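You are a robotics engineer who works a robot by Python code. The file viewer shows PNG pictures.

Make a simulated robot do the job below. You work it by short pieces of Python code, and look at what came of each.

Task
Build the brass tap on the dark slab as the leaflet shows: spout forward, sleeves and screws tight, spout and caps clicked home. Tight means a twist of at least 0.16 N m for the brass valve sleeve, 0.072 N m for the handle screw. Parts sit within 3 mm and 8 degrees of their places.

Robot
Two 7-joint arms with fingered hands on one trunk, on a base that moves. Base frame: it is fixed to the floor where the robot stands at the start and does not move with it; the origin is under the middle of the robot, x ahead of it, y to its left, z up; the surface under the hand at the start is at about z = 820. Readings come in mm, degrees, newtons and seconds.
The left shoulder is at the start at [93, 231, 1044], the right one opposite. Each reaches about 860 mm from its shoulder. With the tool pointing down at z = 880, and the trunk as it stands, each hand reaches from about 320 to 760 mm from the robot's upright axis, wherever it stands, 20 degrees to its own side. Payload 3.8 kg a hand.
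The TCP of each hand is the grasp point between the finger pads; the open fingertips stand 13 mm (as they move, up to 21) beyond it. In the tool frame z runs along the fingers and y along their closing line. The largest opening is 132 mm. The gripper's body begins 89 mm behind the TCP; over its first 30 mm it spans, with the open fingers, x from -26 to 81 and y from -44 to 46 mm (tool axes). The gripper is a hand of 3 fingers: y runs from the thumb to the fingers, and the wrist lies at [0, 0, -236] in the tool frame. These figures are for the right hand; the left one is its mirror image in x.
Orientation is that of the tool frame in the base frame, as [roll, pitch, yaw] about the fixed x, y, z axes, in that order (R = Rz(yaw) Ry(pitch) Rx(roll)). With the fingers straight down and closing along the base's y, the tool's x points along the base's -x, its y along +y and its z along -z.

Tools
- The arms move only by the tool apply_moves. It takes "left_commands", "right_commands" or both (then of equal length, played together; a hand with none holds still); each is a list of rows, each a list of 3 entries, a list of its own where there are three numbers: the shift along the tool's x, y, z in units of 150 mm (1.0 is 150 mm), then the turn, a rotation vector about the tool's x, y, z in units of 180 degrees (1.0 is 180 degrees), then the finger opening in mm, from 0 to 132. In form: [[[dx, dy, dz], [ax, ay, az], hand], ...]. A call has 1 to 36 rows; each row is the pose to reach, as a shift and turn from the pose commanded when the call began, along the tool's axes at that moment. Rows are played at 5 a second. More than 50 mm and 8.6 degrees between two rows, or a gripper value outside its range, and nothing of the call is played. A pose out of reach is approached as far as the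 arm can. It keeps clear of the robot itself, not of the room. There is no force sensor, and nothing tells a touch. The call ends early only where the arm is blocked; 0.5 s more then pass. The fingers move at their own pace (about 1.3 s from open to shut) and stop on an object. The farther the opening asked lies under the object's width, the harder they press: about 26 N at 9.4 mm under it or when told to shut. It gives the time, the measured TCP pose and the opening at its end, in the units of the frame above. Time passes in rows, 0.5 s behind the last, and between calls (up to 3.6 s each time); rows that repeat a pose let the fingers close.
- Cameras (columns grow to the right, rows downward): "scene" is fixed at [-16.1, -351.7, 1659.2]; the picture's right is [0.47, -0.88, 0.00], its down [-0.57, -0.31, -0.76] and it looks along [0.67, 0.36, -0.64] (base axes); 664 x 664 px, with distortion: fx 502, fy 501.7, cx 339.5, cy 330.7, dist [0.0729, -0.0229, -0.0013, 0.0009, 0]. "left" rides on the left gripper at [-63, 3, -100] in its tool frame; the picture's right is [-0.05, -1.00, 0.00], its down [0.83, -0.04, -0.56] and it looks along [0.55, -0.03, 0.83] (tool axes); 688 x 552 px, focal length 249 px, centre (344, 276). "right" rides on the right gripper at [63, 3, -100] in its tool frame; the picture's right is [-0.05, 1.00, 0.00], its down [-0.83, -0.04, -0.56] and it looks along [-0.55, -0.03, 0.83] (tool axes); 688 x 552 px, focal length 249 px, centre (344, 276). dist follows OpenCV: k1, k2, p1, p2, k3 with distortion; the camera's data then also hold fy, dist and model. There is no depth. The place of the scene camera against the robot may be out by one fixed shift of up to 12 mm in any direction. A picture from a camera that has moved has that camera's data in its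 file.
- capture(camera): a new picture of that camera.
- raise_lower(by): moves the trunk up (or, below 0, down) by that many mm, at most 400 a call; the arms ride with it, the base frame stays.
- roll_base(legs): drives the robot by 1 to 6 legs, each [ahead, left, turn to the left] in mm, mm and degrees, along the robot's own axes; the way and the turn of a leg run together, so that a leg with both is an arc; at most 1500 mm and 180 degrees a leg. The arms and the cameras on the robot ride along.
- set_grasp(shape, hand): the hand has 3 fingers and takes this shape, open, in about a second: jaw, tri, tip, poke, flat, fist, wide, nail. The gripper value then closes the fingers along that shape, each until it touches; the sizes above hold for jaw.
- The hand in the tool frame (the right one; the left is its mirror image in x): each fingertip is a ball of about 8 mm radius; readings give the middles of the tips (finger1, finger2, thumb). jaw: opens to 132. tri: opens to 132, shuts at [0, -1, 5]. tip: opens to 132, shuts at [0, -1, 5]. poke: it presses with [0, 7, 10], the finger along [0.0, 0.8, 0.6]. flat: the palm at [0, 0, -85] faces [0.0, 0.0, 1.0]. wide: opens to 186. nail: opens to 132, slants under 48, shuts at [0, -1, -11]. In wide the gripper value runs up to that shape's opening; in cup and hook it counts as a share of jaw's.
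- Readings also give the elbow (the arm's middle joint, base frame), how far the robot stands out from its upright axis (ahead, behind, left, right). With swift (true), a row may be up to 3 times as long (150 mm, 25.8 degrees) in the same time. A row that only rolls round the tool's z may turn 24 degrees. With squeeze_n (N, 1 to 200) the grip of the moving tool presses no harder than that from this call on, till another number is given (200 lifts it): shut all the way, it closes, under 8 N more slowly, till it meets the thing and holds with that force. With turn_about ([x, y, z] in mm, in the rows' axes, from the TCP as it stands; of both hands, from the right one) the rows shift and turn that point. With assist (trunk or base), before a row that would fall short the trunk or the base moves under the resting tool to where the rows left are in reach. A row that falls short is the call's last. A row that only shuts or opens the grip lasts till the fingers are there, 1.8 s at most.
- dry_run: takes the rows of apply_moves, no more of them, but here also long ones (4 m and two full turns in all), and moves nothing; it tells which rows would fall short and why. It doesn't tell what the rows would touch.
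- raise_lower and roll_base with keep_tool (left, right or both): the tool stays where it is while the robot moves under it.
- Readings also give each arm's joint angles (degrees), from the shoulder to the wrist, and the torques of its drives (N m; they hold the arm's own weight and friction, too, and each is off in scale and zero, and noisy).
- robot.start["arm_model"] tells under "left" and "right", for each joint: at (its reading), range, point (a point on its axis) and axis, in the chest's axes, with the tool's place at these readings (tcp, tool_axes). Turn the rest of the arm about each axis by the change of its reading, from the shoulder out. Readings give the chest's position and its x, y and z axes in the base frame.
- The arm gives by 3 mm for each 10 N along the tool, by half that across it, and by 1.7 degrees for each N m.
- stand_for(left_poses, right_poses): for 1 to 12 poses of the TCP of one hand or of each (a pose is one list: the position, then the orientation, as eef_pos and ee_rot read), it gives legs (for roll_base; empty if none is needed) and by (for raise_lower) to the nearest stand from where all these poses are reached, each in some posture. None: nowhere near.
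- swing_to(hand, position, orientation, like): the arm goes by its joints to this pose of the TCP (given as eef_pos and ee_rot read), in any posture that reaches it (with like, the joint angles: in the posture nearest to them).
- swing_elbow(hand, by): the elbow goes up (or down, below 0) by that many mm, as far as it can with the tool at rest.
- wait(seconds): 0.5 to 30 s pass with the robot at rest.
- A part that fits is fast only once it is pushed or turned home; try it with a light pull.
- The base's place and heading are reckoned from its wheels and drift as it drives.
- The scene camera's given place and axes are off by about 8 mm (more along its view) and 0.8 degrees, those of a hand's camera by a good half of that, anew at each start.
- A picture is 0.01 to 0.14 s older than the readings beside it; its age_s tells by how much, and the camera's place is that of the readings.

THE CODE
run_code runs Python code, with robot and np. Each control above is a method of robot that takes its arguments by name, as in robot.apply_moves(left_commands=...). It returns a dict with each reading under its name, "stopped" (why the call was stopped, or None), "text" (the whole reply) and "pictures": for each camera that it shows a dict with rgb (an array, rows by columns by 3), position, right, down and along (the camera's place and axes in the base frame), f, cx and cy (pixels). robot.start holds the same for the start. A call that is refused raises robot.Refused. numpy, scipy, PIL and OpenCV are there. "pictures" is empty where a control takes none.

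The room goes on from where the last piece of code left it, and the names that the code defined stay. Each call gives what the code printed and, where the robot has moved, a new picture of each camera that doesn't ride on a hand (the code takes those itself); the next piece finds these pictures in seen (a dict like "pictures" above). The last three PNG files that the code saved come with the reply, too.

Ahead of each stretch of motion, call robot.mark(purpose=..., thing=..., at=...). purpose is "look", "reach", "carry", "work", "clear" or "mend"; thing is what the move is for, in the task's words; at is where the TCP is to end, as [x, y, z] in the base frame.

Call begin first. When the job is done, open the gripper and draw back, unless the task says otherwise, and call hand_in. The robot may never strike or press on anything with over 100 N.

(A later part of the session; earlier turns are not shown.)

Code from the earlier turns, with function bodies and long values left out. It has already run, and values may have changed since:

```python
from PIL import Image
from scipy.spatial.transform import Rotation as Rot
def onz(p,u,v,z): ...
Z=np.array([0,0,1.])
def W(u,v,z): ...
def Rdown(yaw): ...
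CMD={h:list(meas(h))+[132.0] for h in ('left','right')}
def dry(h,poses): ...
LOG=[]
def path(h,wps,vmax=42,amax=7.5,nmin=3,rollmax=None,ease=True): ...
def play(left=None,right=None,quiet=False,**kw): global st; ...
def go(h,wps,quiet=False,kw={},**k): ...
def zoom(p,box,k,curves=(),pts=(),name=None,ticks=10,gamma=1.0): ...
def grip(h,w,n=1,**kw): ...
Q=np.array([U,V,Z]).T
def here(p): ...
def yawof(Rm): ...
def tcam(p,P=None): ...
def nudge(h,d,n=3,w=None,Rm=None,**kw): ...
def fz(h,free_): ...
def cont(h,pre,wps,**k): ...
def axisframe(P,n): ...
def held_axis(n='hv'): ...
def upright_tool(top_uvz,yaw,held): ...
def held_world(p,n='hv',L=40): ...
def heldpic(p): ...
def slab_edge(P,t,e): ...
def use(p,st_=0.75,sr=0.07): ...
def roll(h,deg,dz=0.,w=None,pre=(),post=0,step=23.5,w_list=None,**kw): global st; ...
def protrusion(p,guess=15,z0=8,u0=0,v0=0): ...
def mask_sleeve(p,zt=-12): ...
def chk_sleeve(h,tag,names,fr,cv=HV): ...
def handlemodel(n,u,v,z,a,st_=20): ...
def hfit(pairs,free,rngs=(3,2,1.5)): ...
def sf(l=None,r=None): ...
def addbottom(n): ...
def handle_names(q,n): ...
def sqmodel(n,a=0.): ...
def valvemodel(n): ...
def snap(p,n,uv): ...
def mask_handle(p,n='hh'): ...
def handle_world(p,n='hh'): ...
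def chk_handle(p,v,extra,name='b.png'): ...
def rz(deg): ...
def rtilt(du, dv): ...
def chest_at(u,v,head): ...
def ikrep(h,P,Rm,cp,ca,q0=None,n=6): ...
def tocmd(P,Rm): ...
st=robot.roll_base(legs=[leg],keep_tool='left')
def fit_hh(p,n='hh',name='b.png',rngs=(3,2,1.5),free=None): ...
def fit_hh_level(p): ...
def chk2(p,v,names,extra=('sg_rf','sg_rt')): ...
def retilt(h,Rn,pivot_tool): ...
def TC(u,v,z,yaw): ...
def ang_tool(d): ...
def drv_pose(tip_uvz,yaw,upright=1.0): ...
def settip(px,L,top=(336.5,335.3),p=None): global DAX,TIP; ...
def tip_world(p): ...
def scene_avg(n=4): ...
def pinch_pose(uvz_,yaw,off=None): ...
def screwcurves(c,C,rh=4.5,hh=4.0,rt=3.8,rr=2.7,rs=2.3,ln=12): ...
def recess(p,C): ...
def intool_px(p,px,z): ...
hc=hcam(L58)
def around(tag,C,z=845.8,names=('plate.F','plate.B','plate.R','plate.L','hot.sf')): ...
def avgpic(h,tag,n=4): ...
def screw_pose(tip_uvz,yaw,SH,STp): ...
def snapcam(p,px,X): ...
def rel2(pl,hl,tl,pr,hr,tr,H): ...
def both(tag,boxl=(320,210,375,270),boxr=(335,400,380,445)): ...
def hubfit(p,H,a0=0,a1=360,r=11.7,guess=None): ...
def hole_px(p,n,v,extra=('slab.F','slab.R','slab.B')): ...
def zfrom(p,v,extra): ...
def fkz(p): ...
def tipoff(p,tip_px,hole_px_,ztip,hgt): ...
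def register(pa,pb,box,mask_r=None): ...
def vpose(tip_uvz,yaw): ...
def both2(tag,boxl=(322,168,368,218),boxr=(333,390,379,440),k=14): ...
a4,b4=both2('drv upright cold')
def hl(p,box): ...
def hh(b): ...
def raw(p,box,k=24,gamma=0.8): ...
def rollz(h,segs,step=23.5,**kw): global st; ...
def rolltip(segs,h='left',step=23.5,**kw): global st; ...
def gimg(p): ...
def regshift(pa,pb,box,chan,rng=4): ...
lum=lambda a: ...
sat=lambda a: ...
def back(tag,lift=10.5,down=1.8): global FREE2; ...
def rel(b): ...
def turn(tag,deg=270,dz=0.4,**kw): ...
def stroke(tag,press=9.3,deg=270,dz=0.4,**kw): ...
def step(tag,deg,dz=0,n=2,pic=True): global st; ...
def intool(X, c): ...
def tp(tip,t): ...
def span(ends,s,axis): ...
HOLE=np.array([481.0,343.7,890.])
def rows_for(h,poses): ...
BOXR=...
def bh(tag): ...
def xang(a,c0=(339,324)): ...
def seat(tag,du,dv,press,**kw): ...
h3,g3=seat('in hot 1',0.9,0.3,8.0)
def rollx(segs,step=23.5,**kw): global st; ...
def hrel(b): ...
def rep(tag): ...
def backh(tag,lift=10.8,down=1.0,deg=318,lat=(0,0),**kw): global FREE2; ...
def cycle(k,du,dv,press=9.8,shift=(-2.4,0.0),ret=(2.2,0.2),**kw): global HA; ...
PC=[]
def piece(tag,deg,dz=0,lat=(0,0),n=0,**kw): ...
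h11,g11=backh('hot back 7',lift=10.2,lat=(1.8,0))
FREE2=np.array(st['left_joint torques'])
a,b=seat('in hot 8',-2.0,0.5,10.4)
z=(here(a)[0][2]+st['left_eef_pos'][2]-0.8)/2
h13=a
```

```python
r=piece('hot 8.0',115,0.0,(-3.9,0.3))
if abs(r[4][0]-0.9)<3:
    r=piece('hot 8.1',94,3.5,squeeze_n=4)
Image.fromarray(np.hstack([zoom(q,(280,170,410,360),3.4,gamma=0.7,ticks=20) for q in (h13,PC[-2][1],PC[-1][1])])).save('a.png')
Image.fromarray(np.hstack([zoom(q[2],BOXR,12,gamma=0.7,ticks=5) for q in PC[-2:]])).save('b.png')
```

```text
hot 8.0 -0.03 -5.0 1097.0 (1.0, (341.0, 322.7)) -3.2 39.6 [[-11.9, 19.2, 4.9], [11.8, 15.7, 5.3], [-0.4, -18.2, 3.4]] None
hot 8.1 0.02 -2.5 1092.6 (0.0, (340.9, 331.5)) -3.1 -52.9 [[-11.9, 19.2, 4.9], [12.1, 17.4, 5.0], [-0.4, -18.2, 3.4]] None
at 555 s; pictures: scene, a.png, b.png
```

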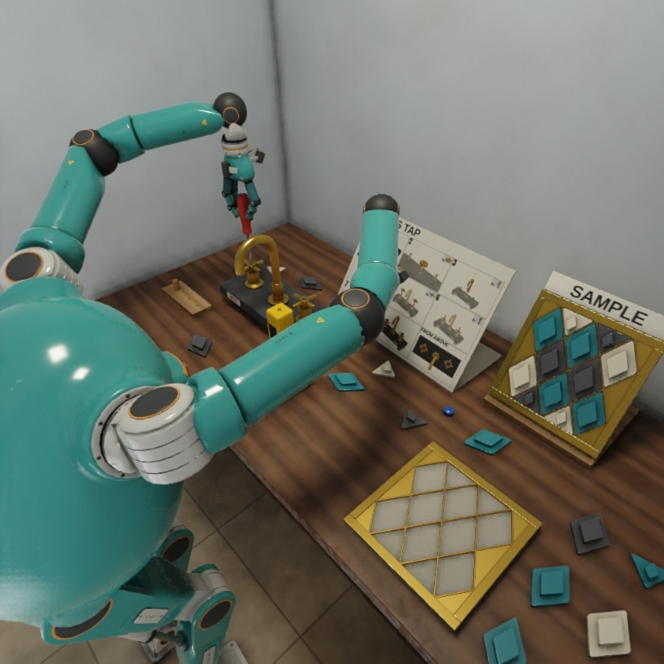

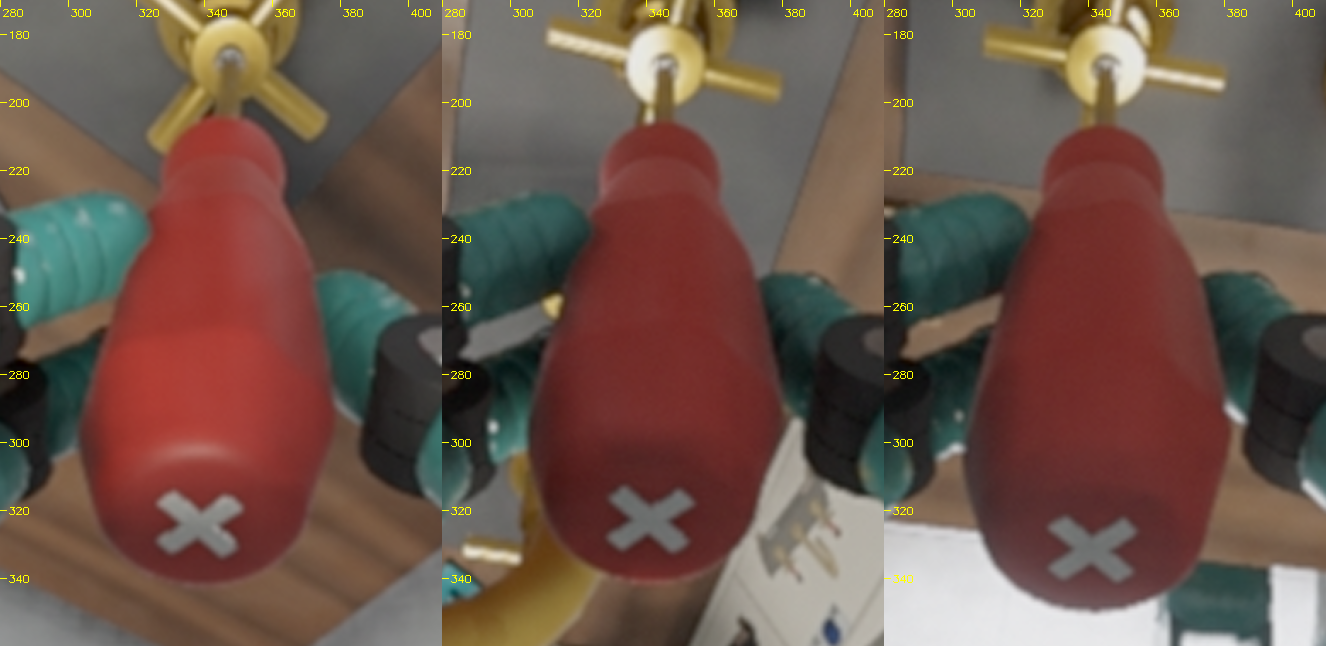

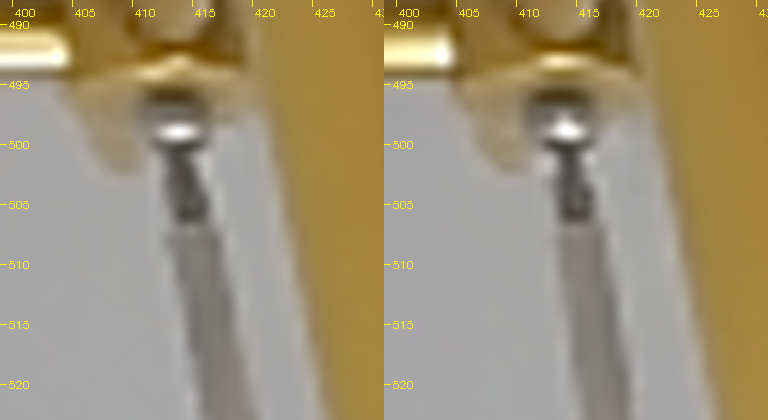

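```python
Image.fromarray(np.hstack([zoom(b4,(300,340,410,500),5,gamma=0.7,ticks=10),zoom(g3,(370,440,460,520),10,gamma=0.7,ticks=10)])).save('a.png')
print('cold')
for i in (251,255,271,279,283,289,293,297,305,315,325,335,345,353,357):
    b=LOG[i]
    s0,m0=regshift(b4,b,(314,396,398,412),sat,5);s1,m1=regshift(b4,b,(332,411,345,426),sat,5);s2,m2=regshift(b4,b,(367,411,380,426),sat,5);s3,m3=regshift(b4,b,(312,455,340,466),sat,5)
    print(b['tag'],s0,m0,s1,s2,'handle-flange',round(s0[1]-(s1[1]+s2[1])/2,2))
```

```text
cold
drv upright cold [0. 0.] 1.0 [0. 0.] [0. 0.] handle-flange 0.0
cold 320 [0.1 0. ] 1.0 [0.1 0.1] [0. 0.] handle-flange -0.05
cold 590 [ 0.  -0.7] 0.99 [-0.3 -0.7] [ 0.3 -0.8] handle-flange 0.05
cold 860 [ 0.2 -0.3] 0.99 [ 0.2 -0.1] [0.1 0. ] handle-flange -0.25
cold 1130 [ 0.  -0.3] 0.99 [-0.1 -0.3] [-0.1 -0.1] handle-flange -0.1
cold 1400 [ 0.1 -0.2] 0.99 [ 0.  -0.1] [0. 0.] handle-flange -0.15
cold 1670 [ 0.  -0.3] 0.99 [-0.1 -0.3] [-0.1  0. ] handle-flange -0.15
cold 1940 [0.3 0. ] 0.99 [0.1 0. ] [0.1 0. ] handle-flange 0.0
cold 8.1 [ 0.  -0.2] 0.99 [-0.1 -0.2] [-0.1  0. ] handle-flange -0.1
cold 9.2 [ 0.2 -1.3] 0.98 [ 0.1 -1.2] [ 0.1 -0.9] handle-flange -0.25
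cold 10.2 [0.  0.1] 1.0 [0.  0.1] [0.1 0. ] handle-flange 0.05
cold 11.2 [-0.5 -0.7] 0.99 [-0.5 -0.9] [-0.1 -1.1] handle-flange 0.3
cold 11.7 [-1. -1.] 0.99 [-0.7 -0.9] [-0.6 -0.9] handle-flange -0.1
cold 11.11 [-1.8 -1.5] 0.99 [-1.6 -1.6] [-1.2 -1.1] handle-flange -0.15
drv slid [ 0.2 -3. ] 0.98 [-0.3 -3. ] [ 0.2 -2.4] handle-flange -0.3
at 555 s; pictures: a.png
```

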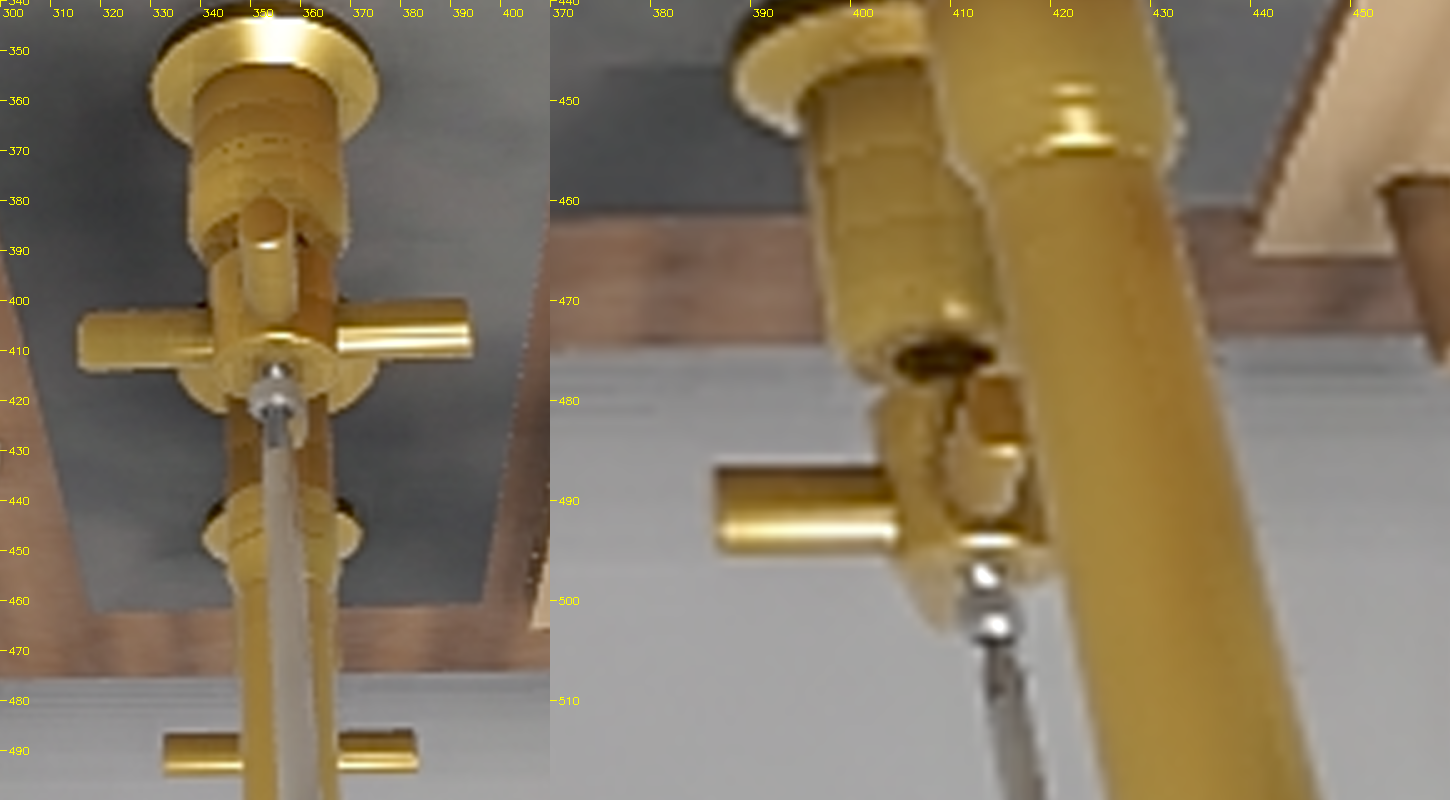

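```python
def j7(n=5):
    global st
    v=[st['left_joint torques'][6]];f=[fz('left',FREE2)]
    for k in range(n):
        st=robot.wait(seconds=0.5);v.append(st['left_joint torques'][6]);f.append(fz('left',FREE2))
    print('J7',v,'mean %.3f'%np.mean(v),'fz',np.round(f,1));return v
robot.mark(purpose='work',thing='hot handle screw, tighten',at=[float(x) for x in CMD['left'][0]+W(0,0,-14)])
grip('left',0,n=2,squeeze_n=200)
rollx([(0,13.5,6,(0.3,0))]);print('fz',fz('left',FREE2),st['left_joint torques'],st['left_fingertips'])
a,b=bh('hot pushed');print(xang(a,(341,332)))
if -30<fz('left',FREE2)<-12:
    r=piece('hot 8.2',47)
    j7(5)
```

```text
left t 555.9 pos [ 894.   395.  1091.3] rot [-179.9, -0.4, 166.6] w 19.5 err [ 0.49 -0.94 -1.56] rerr [-0.0, 0.41, 0.1] q [129.1, 73.3, -90.2, 76.0, -68.4, 100.1, -52.8] elbow [689.9, 604.2, 1264.1]
left t 557.2 pos [ 892.5  395.3 1089.6] rot [-179.9, 0.4, 166.5] w 20.8 err [-1.29 -0.54 10.24] rerr [-0.19, -0.37, 0.0] q [128.7, 73.9, -90.0, 77.3, -68.9, 99.1, -52.2] elbow [688.5, 606.4, 1269.4]
fz -18.573324815001502 [1.69, -1.29, -0.36, 0.85, 0.31, -0.04, 0.05] [[-12.3, 18.0, 4.1], [11.2, 13.8, 3.9], [0.3, -15.7, 2.8]]
hot pushed # 446 tool uvz [ 713.63  668.31 1088.97] err uvz [-2.6   3.05  9.61] tilt [-0.45  0.27] yaw 167.17 w 20.8
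hot pushed # 447 tool uvz [790.89 281.43 968.38] err uvz [1.61 4.65 0.38] tilt [-0.06 -0.16] yaw 250.99 w 43.4
[[-12.3, 18.0, 4.1], [11.2, 13.8, 3.9], [0.3, -15.7, 2.8]] [1.69, -1.29, -0.36, 0.85, 0.31, -0.04, 0.05]
(-0.1, (340.6, 335.6))
hot 8.2 -0.01 -18.9 1089.8 (-0.2, (341.7, 333.7)) -3.3 -98.6 [[-12.3, 18.0, 4.1], [11.2, 13.8, 3.9], [0.3, -15.7, 2.8]] None
J7 [-0.01, 0.04, 0.02, 0.05, 0.0, 0.01] mean 0.018 fz [-18.9 -18.1 -17.6 -17.9 -17.9 -18. ]
at 561 s; pictures: scene, a.png
```

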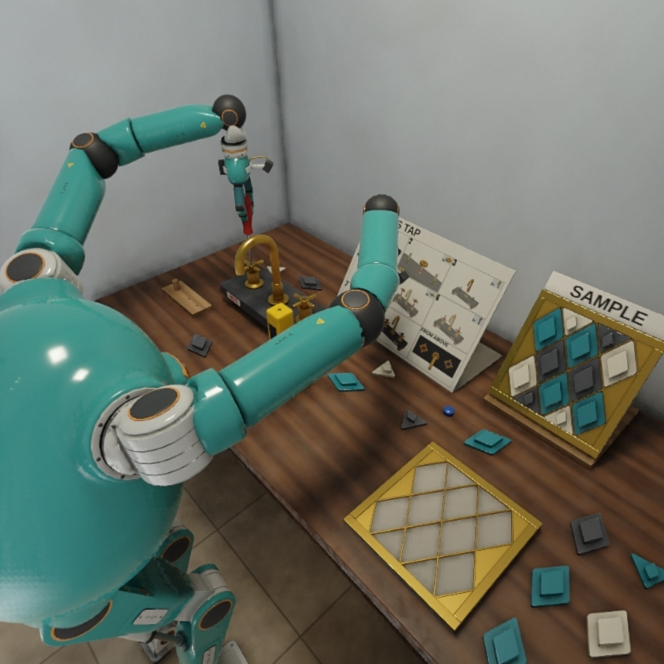

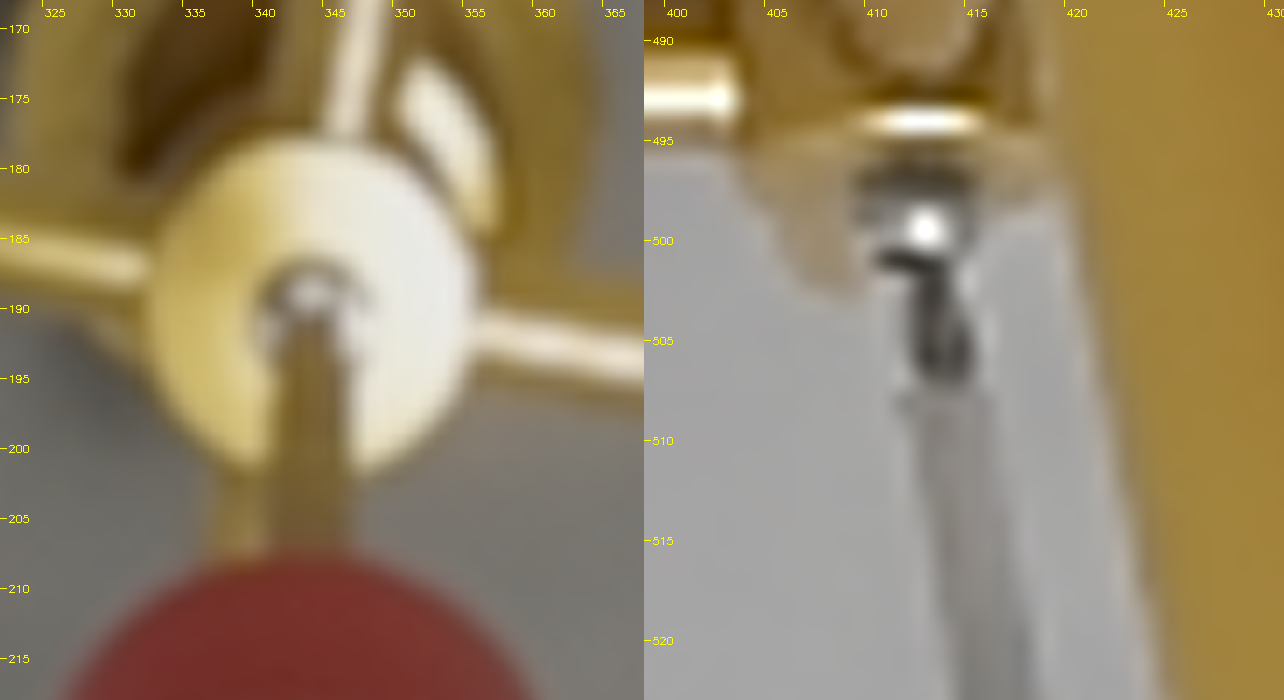

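```python
r=piece('hot 8.3',10,n=8)
j7(6)
a=avgpic('left','hot 8.3b',4);print(xang(a,(341,333)))
```

```text
hot 8.3 0.01 -18.0 1088.9 (-0.7, (340.9, 333.6)) -2.9 -108.5 [[-12.3, 18.0, 4.1], [11.2, 13.8, 3.9], [0.3, -15.7, 2.8]] None
J7 [0.01, 0.0, -0.01, 0.01, 0.0, 0.01, 0.05] mean 0.010 fz [-18.  -17.6 -17.7 -17.4 -17.5 -17.6 -17.7]
hot 8.3b # 452 tool uvz [ 714.69  667.68 1088.87] err uvz [-1.54  2.41  9.51] tilt [-0.25  0.31] yaw 110.24 w 21.1
(-0.2, (341.0, 334.2))
at 565 s; pictures: scene
```

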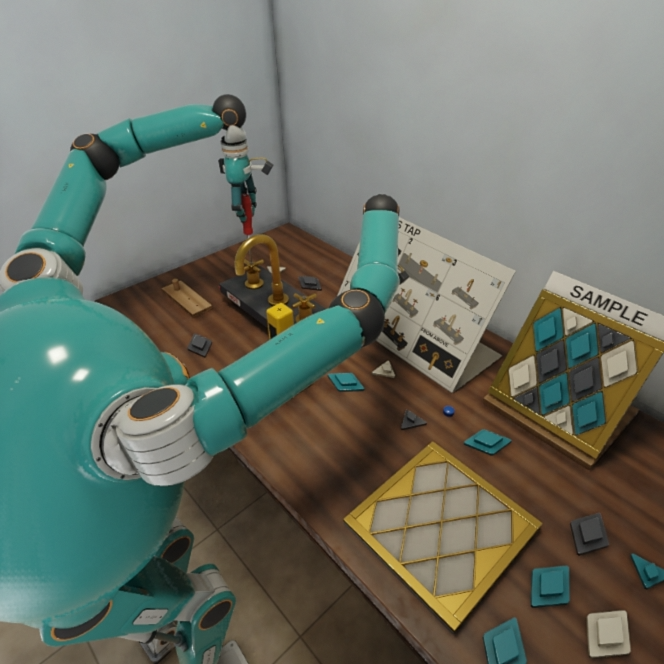

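```python
r=piece('hot 8.4',51,n=3)
if r[1]>-0.08:
    rollx([(0,-21.5,5),(-317,0.5,0,(1.5,0))]);FREE2=np.array(st['left_joint torques']);h14,g14=bh('hot back 8')
```

```text
hot 8.4 -0.03 -17.3 1089.1 (-0.3, (337.8, 333.4)) -3.2 -159.0 [[-12.3, 18.0, 4.1], [11.2, 13.8, 3.9], [-0.1, -15.6, 2.4]] None
left t 570.8 pos [ 894.2  394.4 1097.9] rot [-179.7, 0.3, 15.6] w 20.7 err [-1.01 -0.95 -2.46] rerr [0.21, 0.37, 0.1] q [143.0, 71.3, -112.4, 75.0, -58.5, 92.8, 151.9] elbow [673.0, 590.4, 1303.8]
hot back 8 # 455 tool uvz [ 714.66  669.34 1097.47] err uvz [-3.06  4.08 -2.88] tilt [0.34 0.05] yaw 16.11 w 20.7
hot back 8 # 456 tool uvz [791.97 281.97 968.15] err uvz [2.69 5.19 0.15] tilt [-0.08 -0.13] yaw 251.0 w 43.4
[[-12.0, 19.2, 5.4], [11.2, 13.8, 3.9], [-0.1, -15.6, 2.4]] [10.28, -1.49, 4.85, -2.95, -0.03, -0.01, -0.03]
at 571 s; pictures: scene, a.png
```

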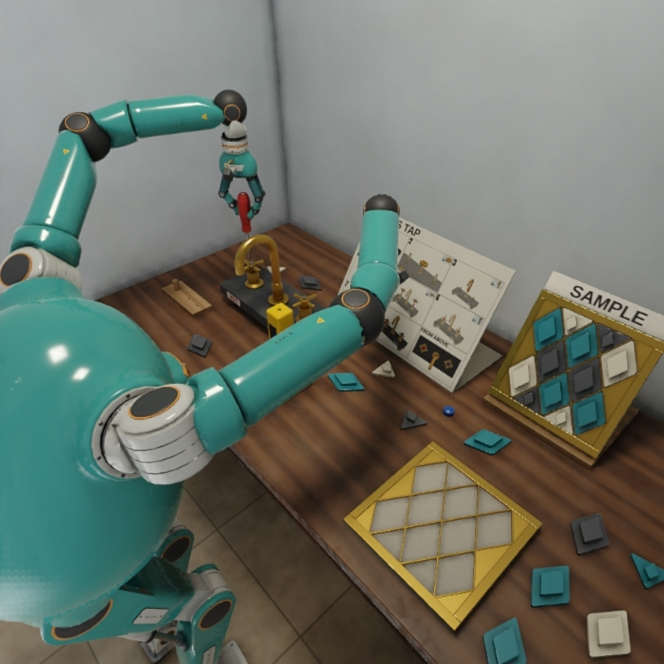

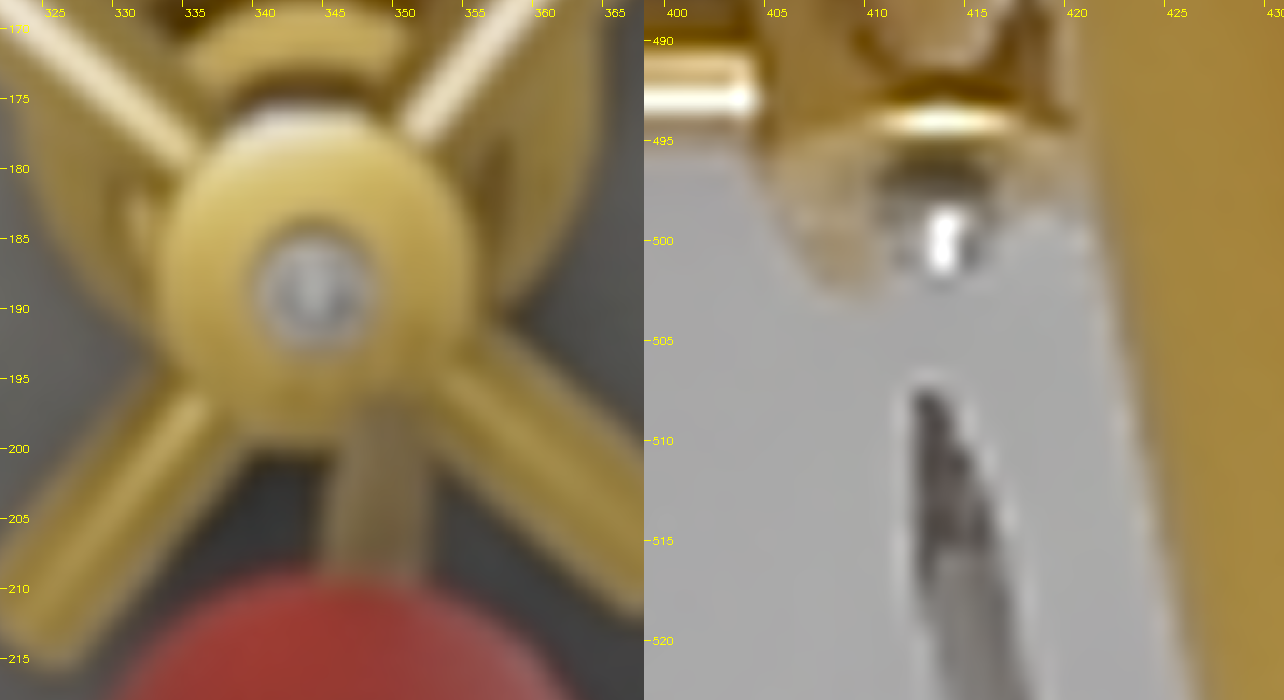

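```python
SCH=np.array([714.6,669.8,950.3])
X,cl,cr=rel2(h14,(344.4,188.6),(350.0,196.9),g14,(414.2,500.3),(413.0,507.4),SCH)
e=X-SCH
nudge('left',(-0.92*e[0],-0.92*e[1],-(e[2]-2.2)),n=6)
h15,g15=bh('hot at 9')
```

```text
shifts [1.52 1.15 0.48] [-0.53 -0.12 -0.12] tip-hole [1.89 8.49 5.27] miss [0.1, 0.1]
left t 572.3 pos [ 891.1  387.8 1094.1] rot [-179.8, 0.2, 15.3] w 19.8 err [ 0.07 -0.73 -3.19] rerr [0.14, 0.25, -0.2] q [142.9, 71.0, -112.2, 76.1, -58.5, 92.1, 152.9] elbow [670.8, 591.5, 1304.8]
hot at 9 # 457 tool uvz [ 714.69  661.89 1093.61] err uvz [-1.3   4.44 -3.68] tilt [ 0.29 -0.09] yaw 15.87 w 19.8
hot at 9 # 458 tool uvz [792.07 281.91 968.05] err uvz [2.79 5.13 0.05] tilt [-0.07 -0.13] yaw 251.01 w 43.4
[[-12.0, 19.2, 5.4], [11.2, 13.8, 3.9], [-1.1, -16.2, 2.5]] [10.81, -0.39, 4.81, -2.73, 0.01, -0.01, 0.07]
at 572 s; pictures: scene, a.png
```

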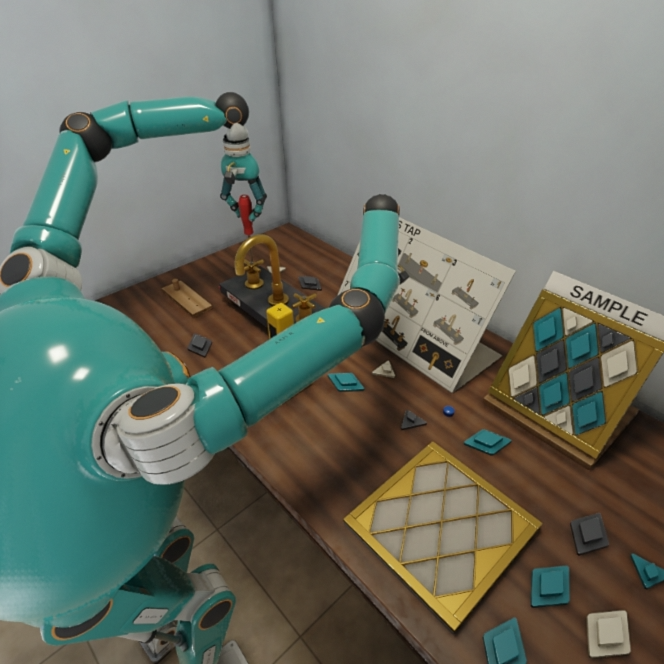

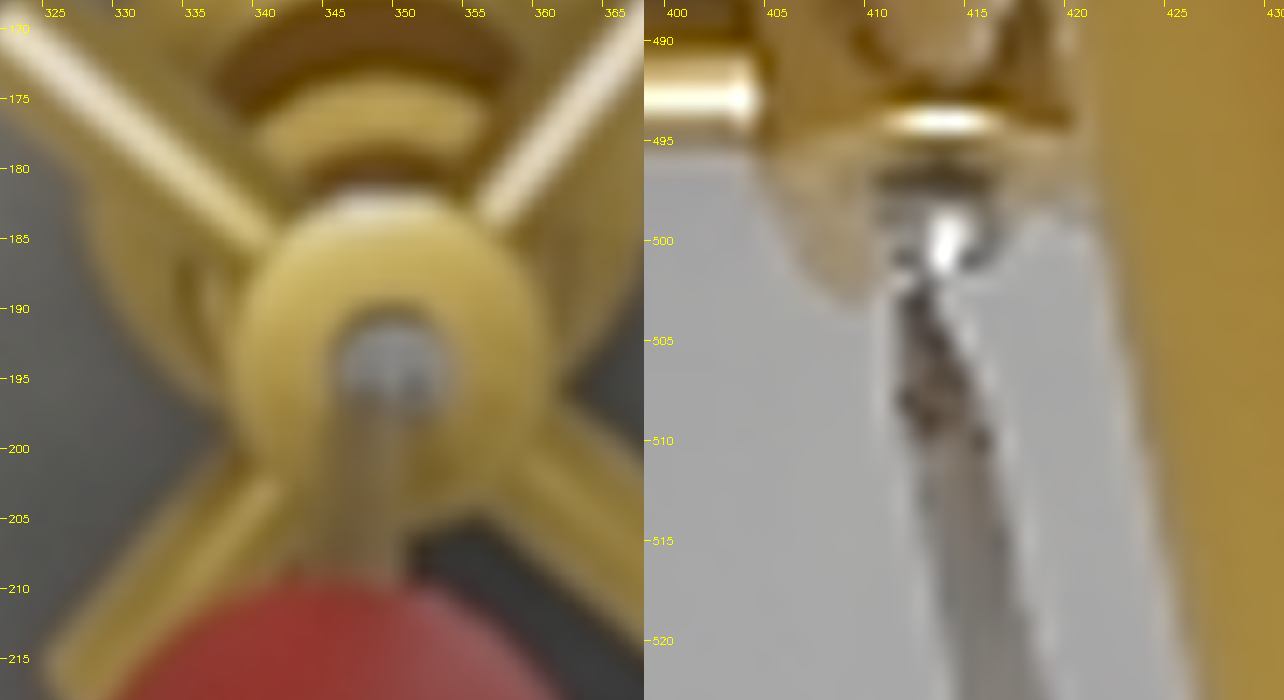

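```python
FREE2=np.array(st['left_joint torques'])
a,b=seat('in hot 9',-2.4,0.7,8.0)
z=(here(a)[0][2]+st['left_eef_pos'][2]-0.8)/2;print('z',z,xang(a,(340,329)));h16=a
```

```text
left t 574.1 pos [ 889.5  390.1 1090.8] rot [-180.0, 0.2, 15.3] w 19.8 err [0.51 0.13 1.51] rerr [-0.05, 0.19, -0.2] q [142.6, 71.7, -112.2, 77.5, -58.8, 91.4, 153.4] elbow [672.0, 595.4, 1304.4]
fz -7.157615612302515
in hot 9 # 459 tool uvz [ 711.97  662.06 1088.74] err uvz [-1.62  3.91 -0.55] tilt [ 0.1  -0.04] yaw 15.84 w 19.8
in hot 9 # 460 tool uvz [791.55 281.64 967.76] err uvz [ 2.27  4.87 -0.24] tilt [-0.07 -0.15] yaw 251.0 w 43.4
[[-12.0, 19.2, 5.4], [11.2, 13.8, 3.9], [-1.1, -16.2, 2.5]] [7.54, -1.54, 2.78, -1.82, -0.06, 0.06, -0.02]
(0.9, (335.2, 327.1))
z 1089.3689508427685 (0.9, (335.1, 327.0))
at 574 s; pictures: scene, a.png
```

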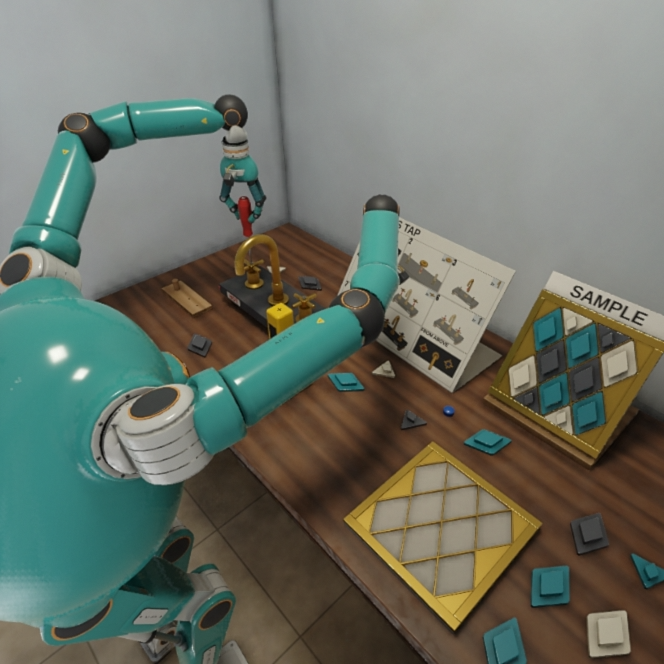

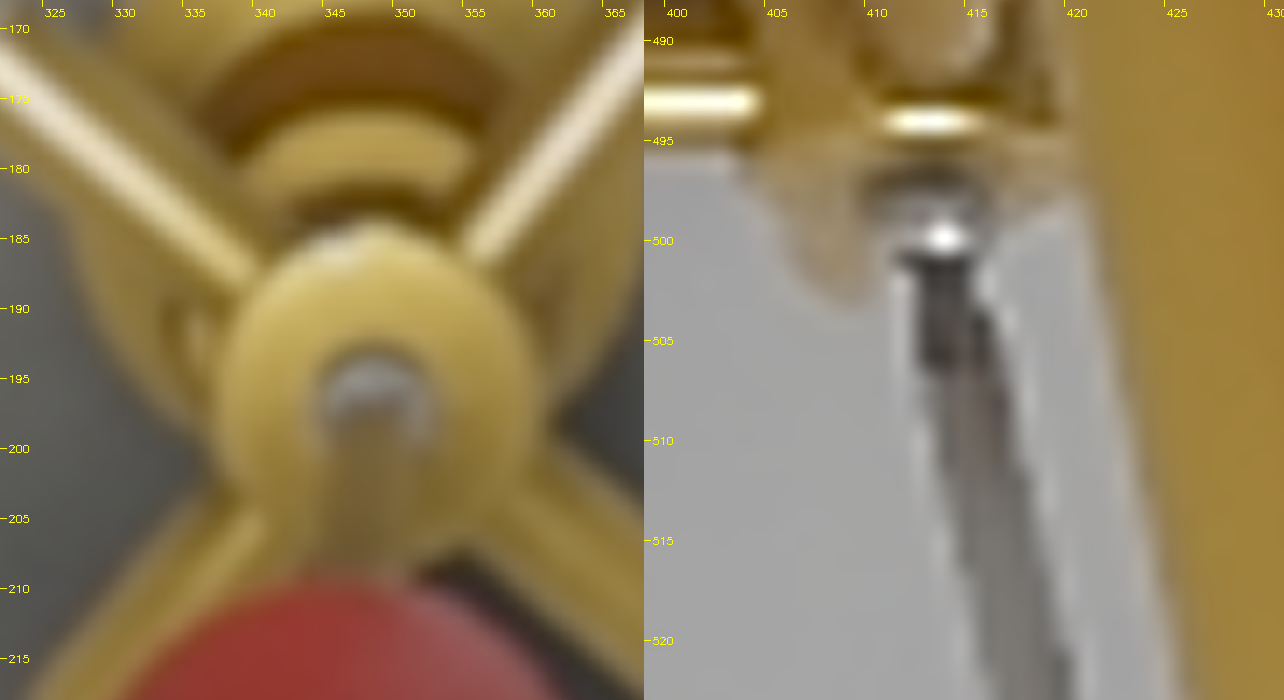

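```python
nudge('left',(2.0,6.7,0),n=5,squeeze_n=12)
x0=0.3;n0=len(PC)
def xang2(a): return xang(a,(340,331))
_x=xang
for k in range(6):
    r=piece('hot 9.%d'%k,53,0.07,n=3)
    if abs(xang2(PC[-1][1])[0]-x0)>3 or r[1]<-0.08: print('resistance');break
Image.fromarray(np.hstack([zoom(q[2],BOXR,7,gamma=0.7,ticks=5) for q in PC[n0:]])).save('b.png')
Image.fromarray(np.hstack([zoom(q,(280,170,410,360),3.4,gamma=0.7,ticks=20) for q in (h16,PC[n0][1],PC[-1][1])])).save('a.png')
```

```text
left t 575.5 pos [ 892.2  395.4 1090.7] rot [-180.0, 0.3, 15.3] w 19.3 err [-0.86 -0.26  1.41] rerr [-0.08, 0.29, -0.2] q [142.4, 71.9, -112.1, 76.6, -58.9, 91.8, 152.4] elbow [673.6, 595.7, 1303.3]
hot 9.0 -0.01 -7.6 1091.5 (0.0, (340.4, 332.0)) -3.1 100.7 [[-12.0, 19.2, 5.4], [11.8, 13.9, 5.0], [0.0, -16.9, 3.4]] None
hot 9.1 -0.03 -8.1 1090.7 (-0.2, (340.7, 333.1)) -3.2 49.4 [[-12.0, 19.2, 5.4], [11.8, 13.9, 5.0], [0.0, -16.9, 3.4]] None
hot 9.2 0.0 -7.5 1090.0 (-0.1, (341.3, 333.3)) -3.2 -3.2 [[-12.0, 19.2, 5.4], [11.8, 13.9, 5.0], [0.0, -16.9, 3.4]] None
hot 9.3 -0.04 -7.3 1090.1 (-0.2, (340.8, 332.9)) -3.2 -55.5 [[-12.0, 19.2, 5.4], [11.8, 13.9, 5.0], [0.0, -16.9, 3.4]] None
hot 9.4 0.01 -7.5 1090.0 (-0.4, (341.7, 332.1)) -3.3 -107.6 [[-12.0, 19.2, 5.4], [11.8, 13.9, 5.0], [0.0, -16.9, 3.4]] None
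hot 9.5 0.02 -7.0 1090.2 (-0.1, (341.4, 330.9)) -3.0 -159.9 [[-12.0, 19.2, 5.4], [11.8, 13.9, 5.0], [-0.3, -17.2, 2.4]] None
at 582 s; pictures: scene, b.png, a.png
```

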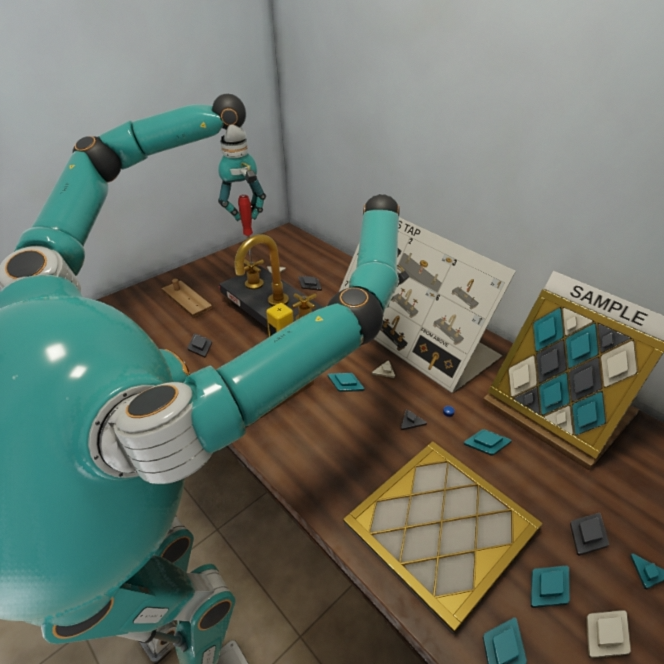

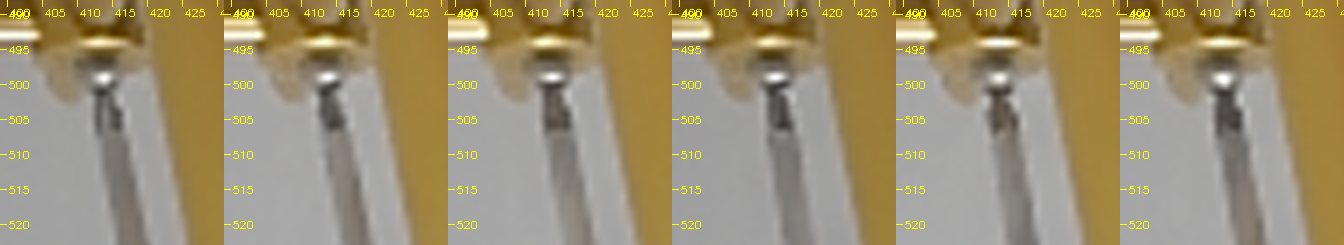

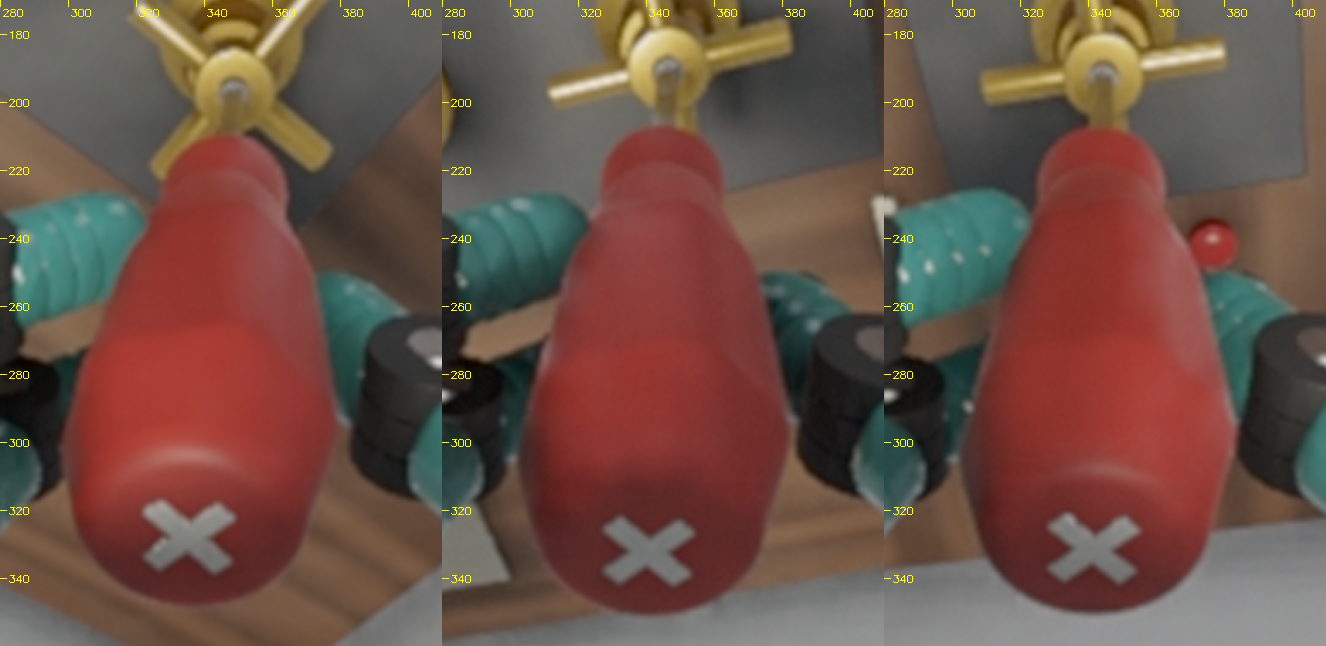

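```python
P,Rm,w=CMD['left'];TIP=np.array([0.5,-0.5,142.0])
wps=[(P+W(0,0,14),Rm,0),(P+W(-12,0,26),Rdown(60),0),(*TC(570,645,1112,74),0),(*TC(490,540,1100,88),0),(*TC(478,410,1075,101),0),(*vpose((HOLE[0],HOLE[1]+2,915),106),0),(*vpose((HOLE[0],HOLE[1],902),106),0)]
pl=path('left',wps,vmax=36)
t=dry('left',pl);print(len(pl),t[:200])
for P_,R_,w_ in pl[:5]: print(np.round(Q.T@P_,1),round(yawof(R_)))
if t.startswith('every row'):
    robot.mark(purpose='mend',thing='red screwdriver, to its block for a deeper grip',at=[float(x) for x in pl[-1][0]])
    pre=[(P+W(0,0,z),Rm,0) for z in (2.5,7,12)]
    pl=cont('left',pre,wps[1:],vmax=36)
    play(left=pl,squeeze_n=200)
    a60=avgpic('left','drv over block 5',4);print(st['left_fingertips'])
    Image.fromarray(zoom(a60,(320,165,370,225),14,gamma=0.7,ticks=5)).save('b.png')
    Image.fromarray(zoom(a60,(270,150,420,370),4,gamma=0.7,ticks=20)).save('a.png')
```

```text
16 every row is in reach
left fingertips at the last pose, as now bent (base frame): [[585.0, 159.0, 1037.0], [574.0, 181.0, 1037.0], [547.0, 161.0, 1039.0]]
[ 715.4  664.9 1104.1] 58
[ 692.7  663.9 1114.8] 61
[ 658.5  659.9 1114.4] 65
[ 621.1  653.8 1113.6] 68
[ 585.1  645.6 1112.5] 72
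left t 585.9 pos [ 563.6  165.4 1043.3] rot [-179.9, -0.3, 105.1] w 19.0 err [-0.63 -0.35 -0.7 ] rerr [0.26, 0.18, -0.4] q [141.1, 44.0, -84.6, 115.4, -58.2, 79.0, -47.2] elbow [678.5, 435.1, 1320.8]
drv over block 5 # 473 tool uvz [ 480.26  344.01 1041.41] err uvz [ 0.73  3.59 -2.59] tilt [ 0.36 -0.2 ] yaw 105.79 w 19.0
[[-12.3, 19.9, 6.0], [11.8, 13.9, 5.0], [0.3, -15.6, 3.4]]
at 586 s; pictures: scene, b.png, a.png
```

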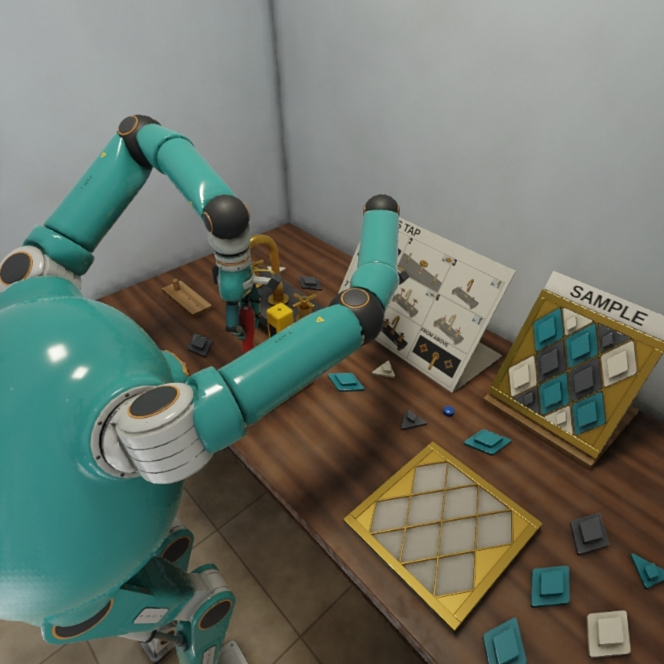

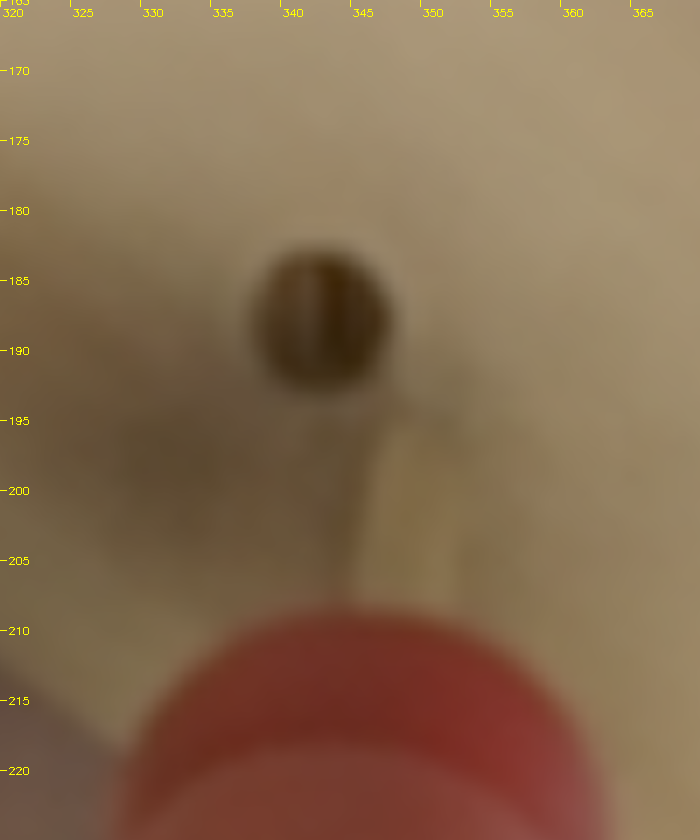

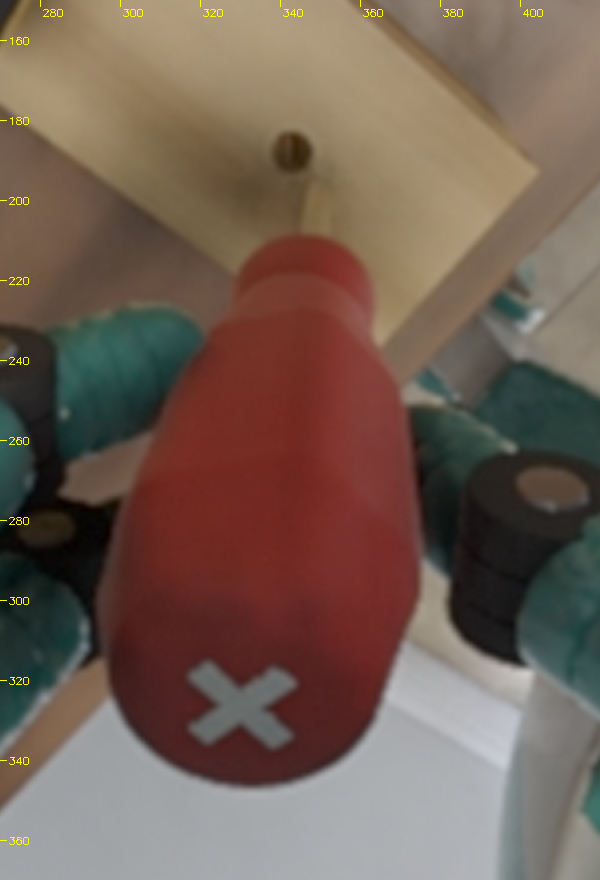

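```python
TIP=onz(hc,350.0,195.9,141.5);DAX=onz(hc,330.5,326,-47)-TIP;DAX/=np.linalg.norm(DAX)
tw,tl=tip_world(a60);hole=onz(tcam(a60),343.0,187.8,890);e=tw-hole;print(TIP,tw,tl,hole,e)
P,Rm,w=CMD['left']
a_=Rm@DAX;Rn=Rot.from_rotvec(np.cross(a_,Z)*0.85).as_matrix()@Rm
Pn=P+Rm@TIP-Rn@TIP+W(-e[0],-e[1],-(e[2]-4.5))
go('left',[(Pn,Rn,0)],nmin=7)
a61=avgpic('left','drv at hole 5',4);print(tip_world(a61))
Image.fromarray(zoom(a61,(320,165,370,225),14,gamma=0.7,ticks=5)).save('b.png')
```

```text
[  4.2   -5.76 141.5 ] [472.25 344.67 899.96] [ 5.01 -0.88] [480.85 344.82 890.  ] [-8.6  -0.15  9.96]
left t 587.8 pos [ 563.3  167.9 1037.8] rot [177.5, 2.4, 105.1] w 19.0 err [-0.36  0.23 -0.89] rerr [0.21, 0.49, -0.34] q [142.6, 44.5, -86.1, 118.8, -61.4, 76.2, -44.4] elbow [675.2, 441.6, 1328.5]
drv at hole 5 # 474 tool uvz [ 479.16  345.38 1036.7 ] err uvz [ 0.81  3.34 -1.98] tilt [-3.39  0.48] yaw 105.68 w 19.0
(array([480.42, 344.37, 895.03]), array([ 1.27, -0.2 ]))
at 588 s; pictures: scene, b.png
```

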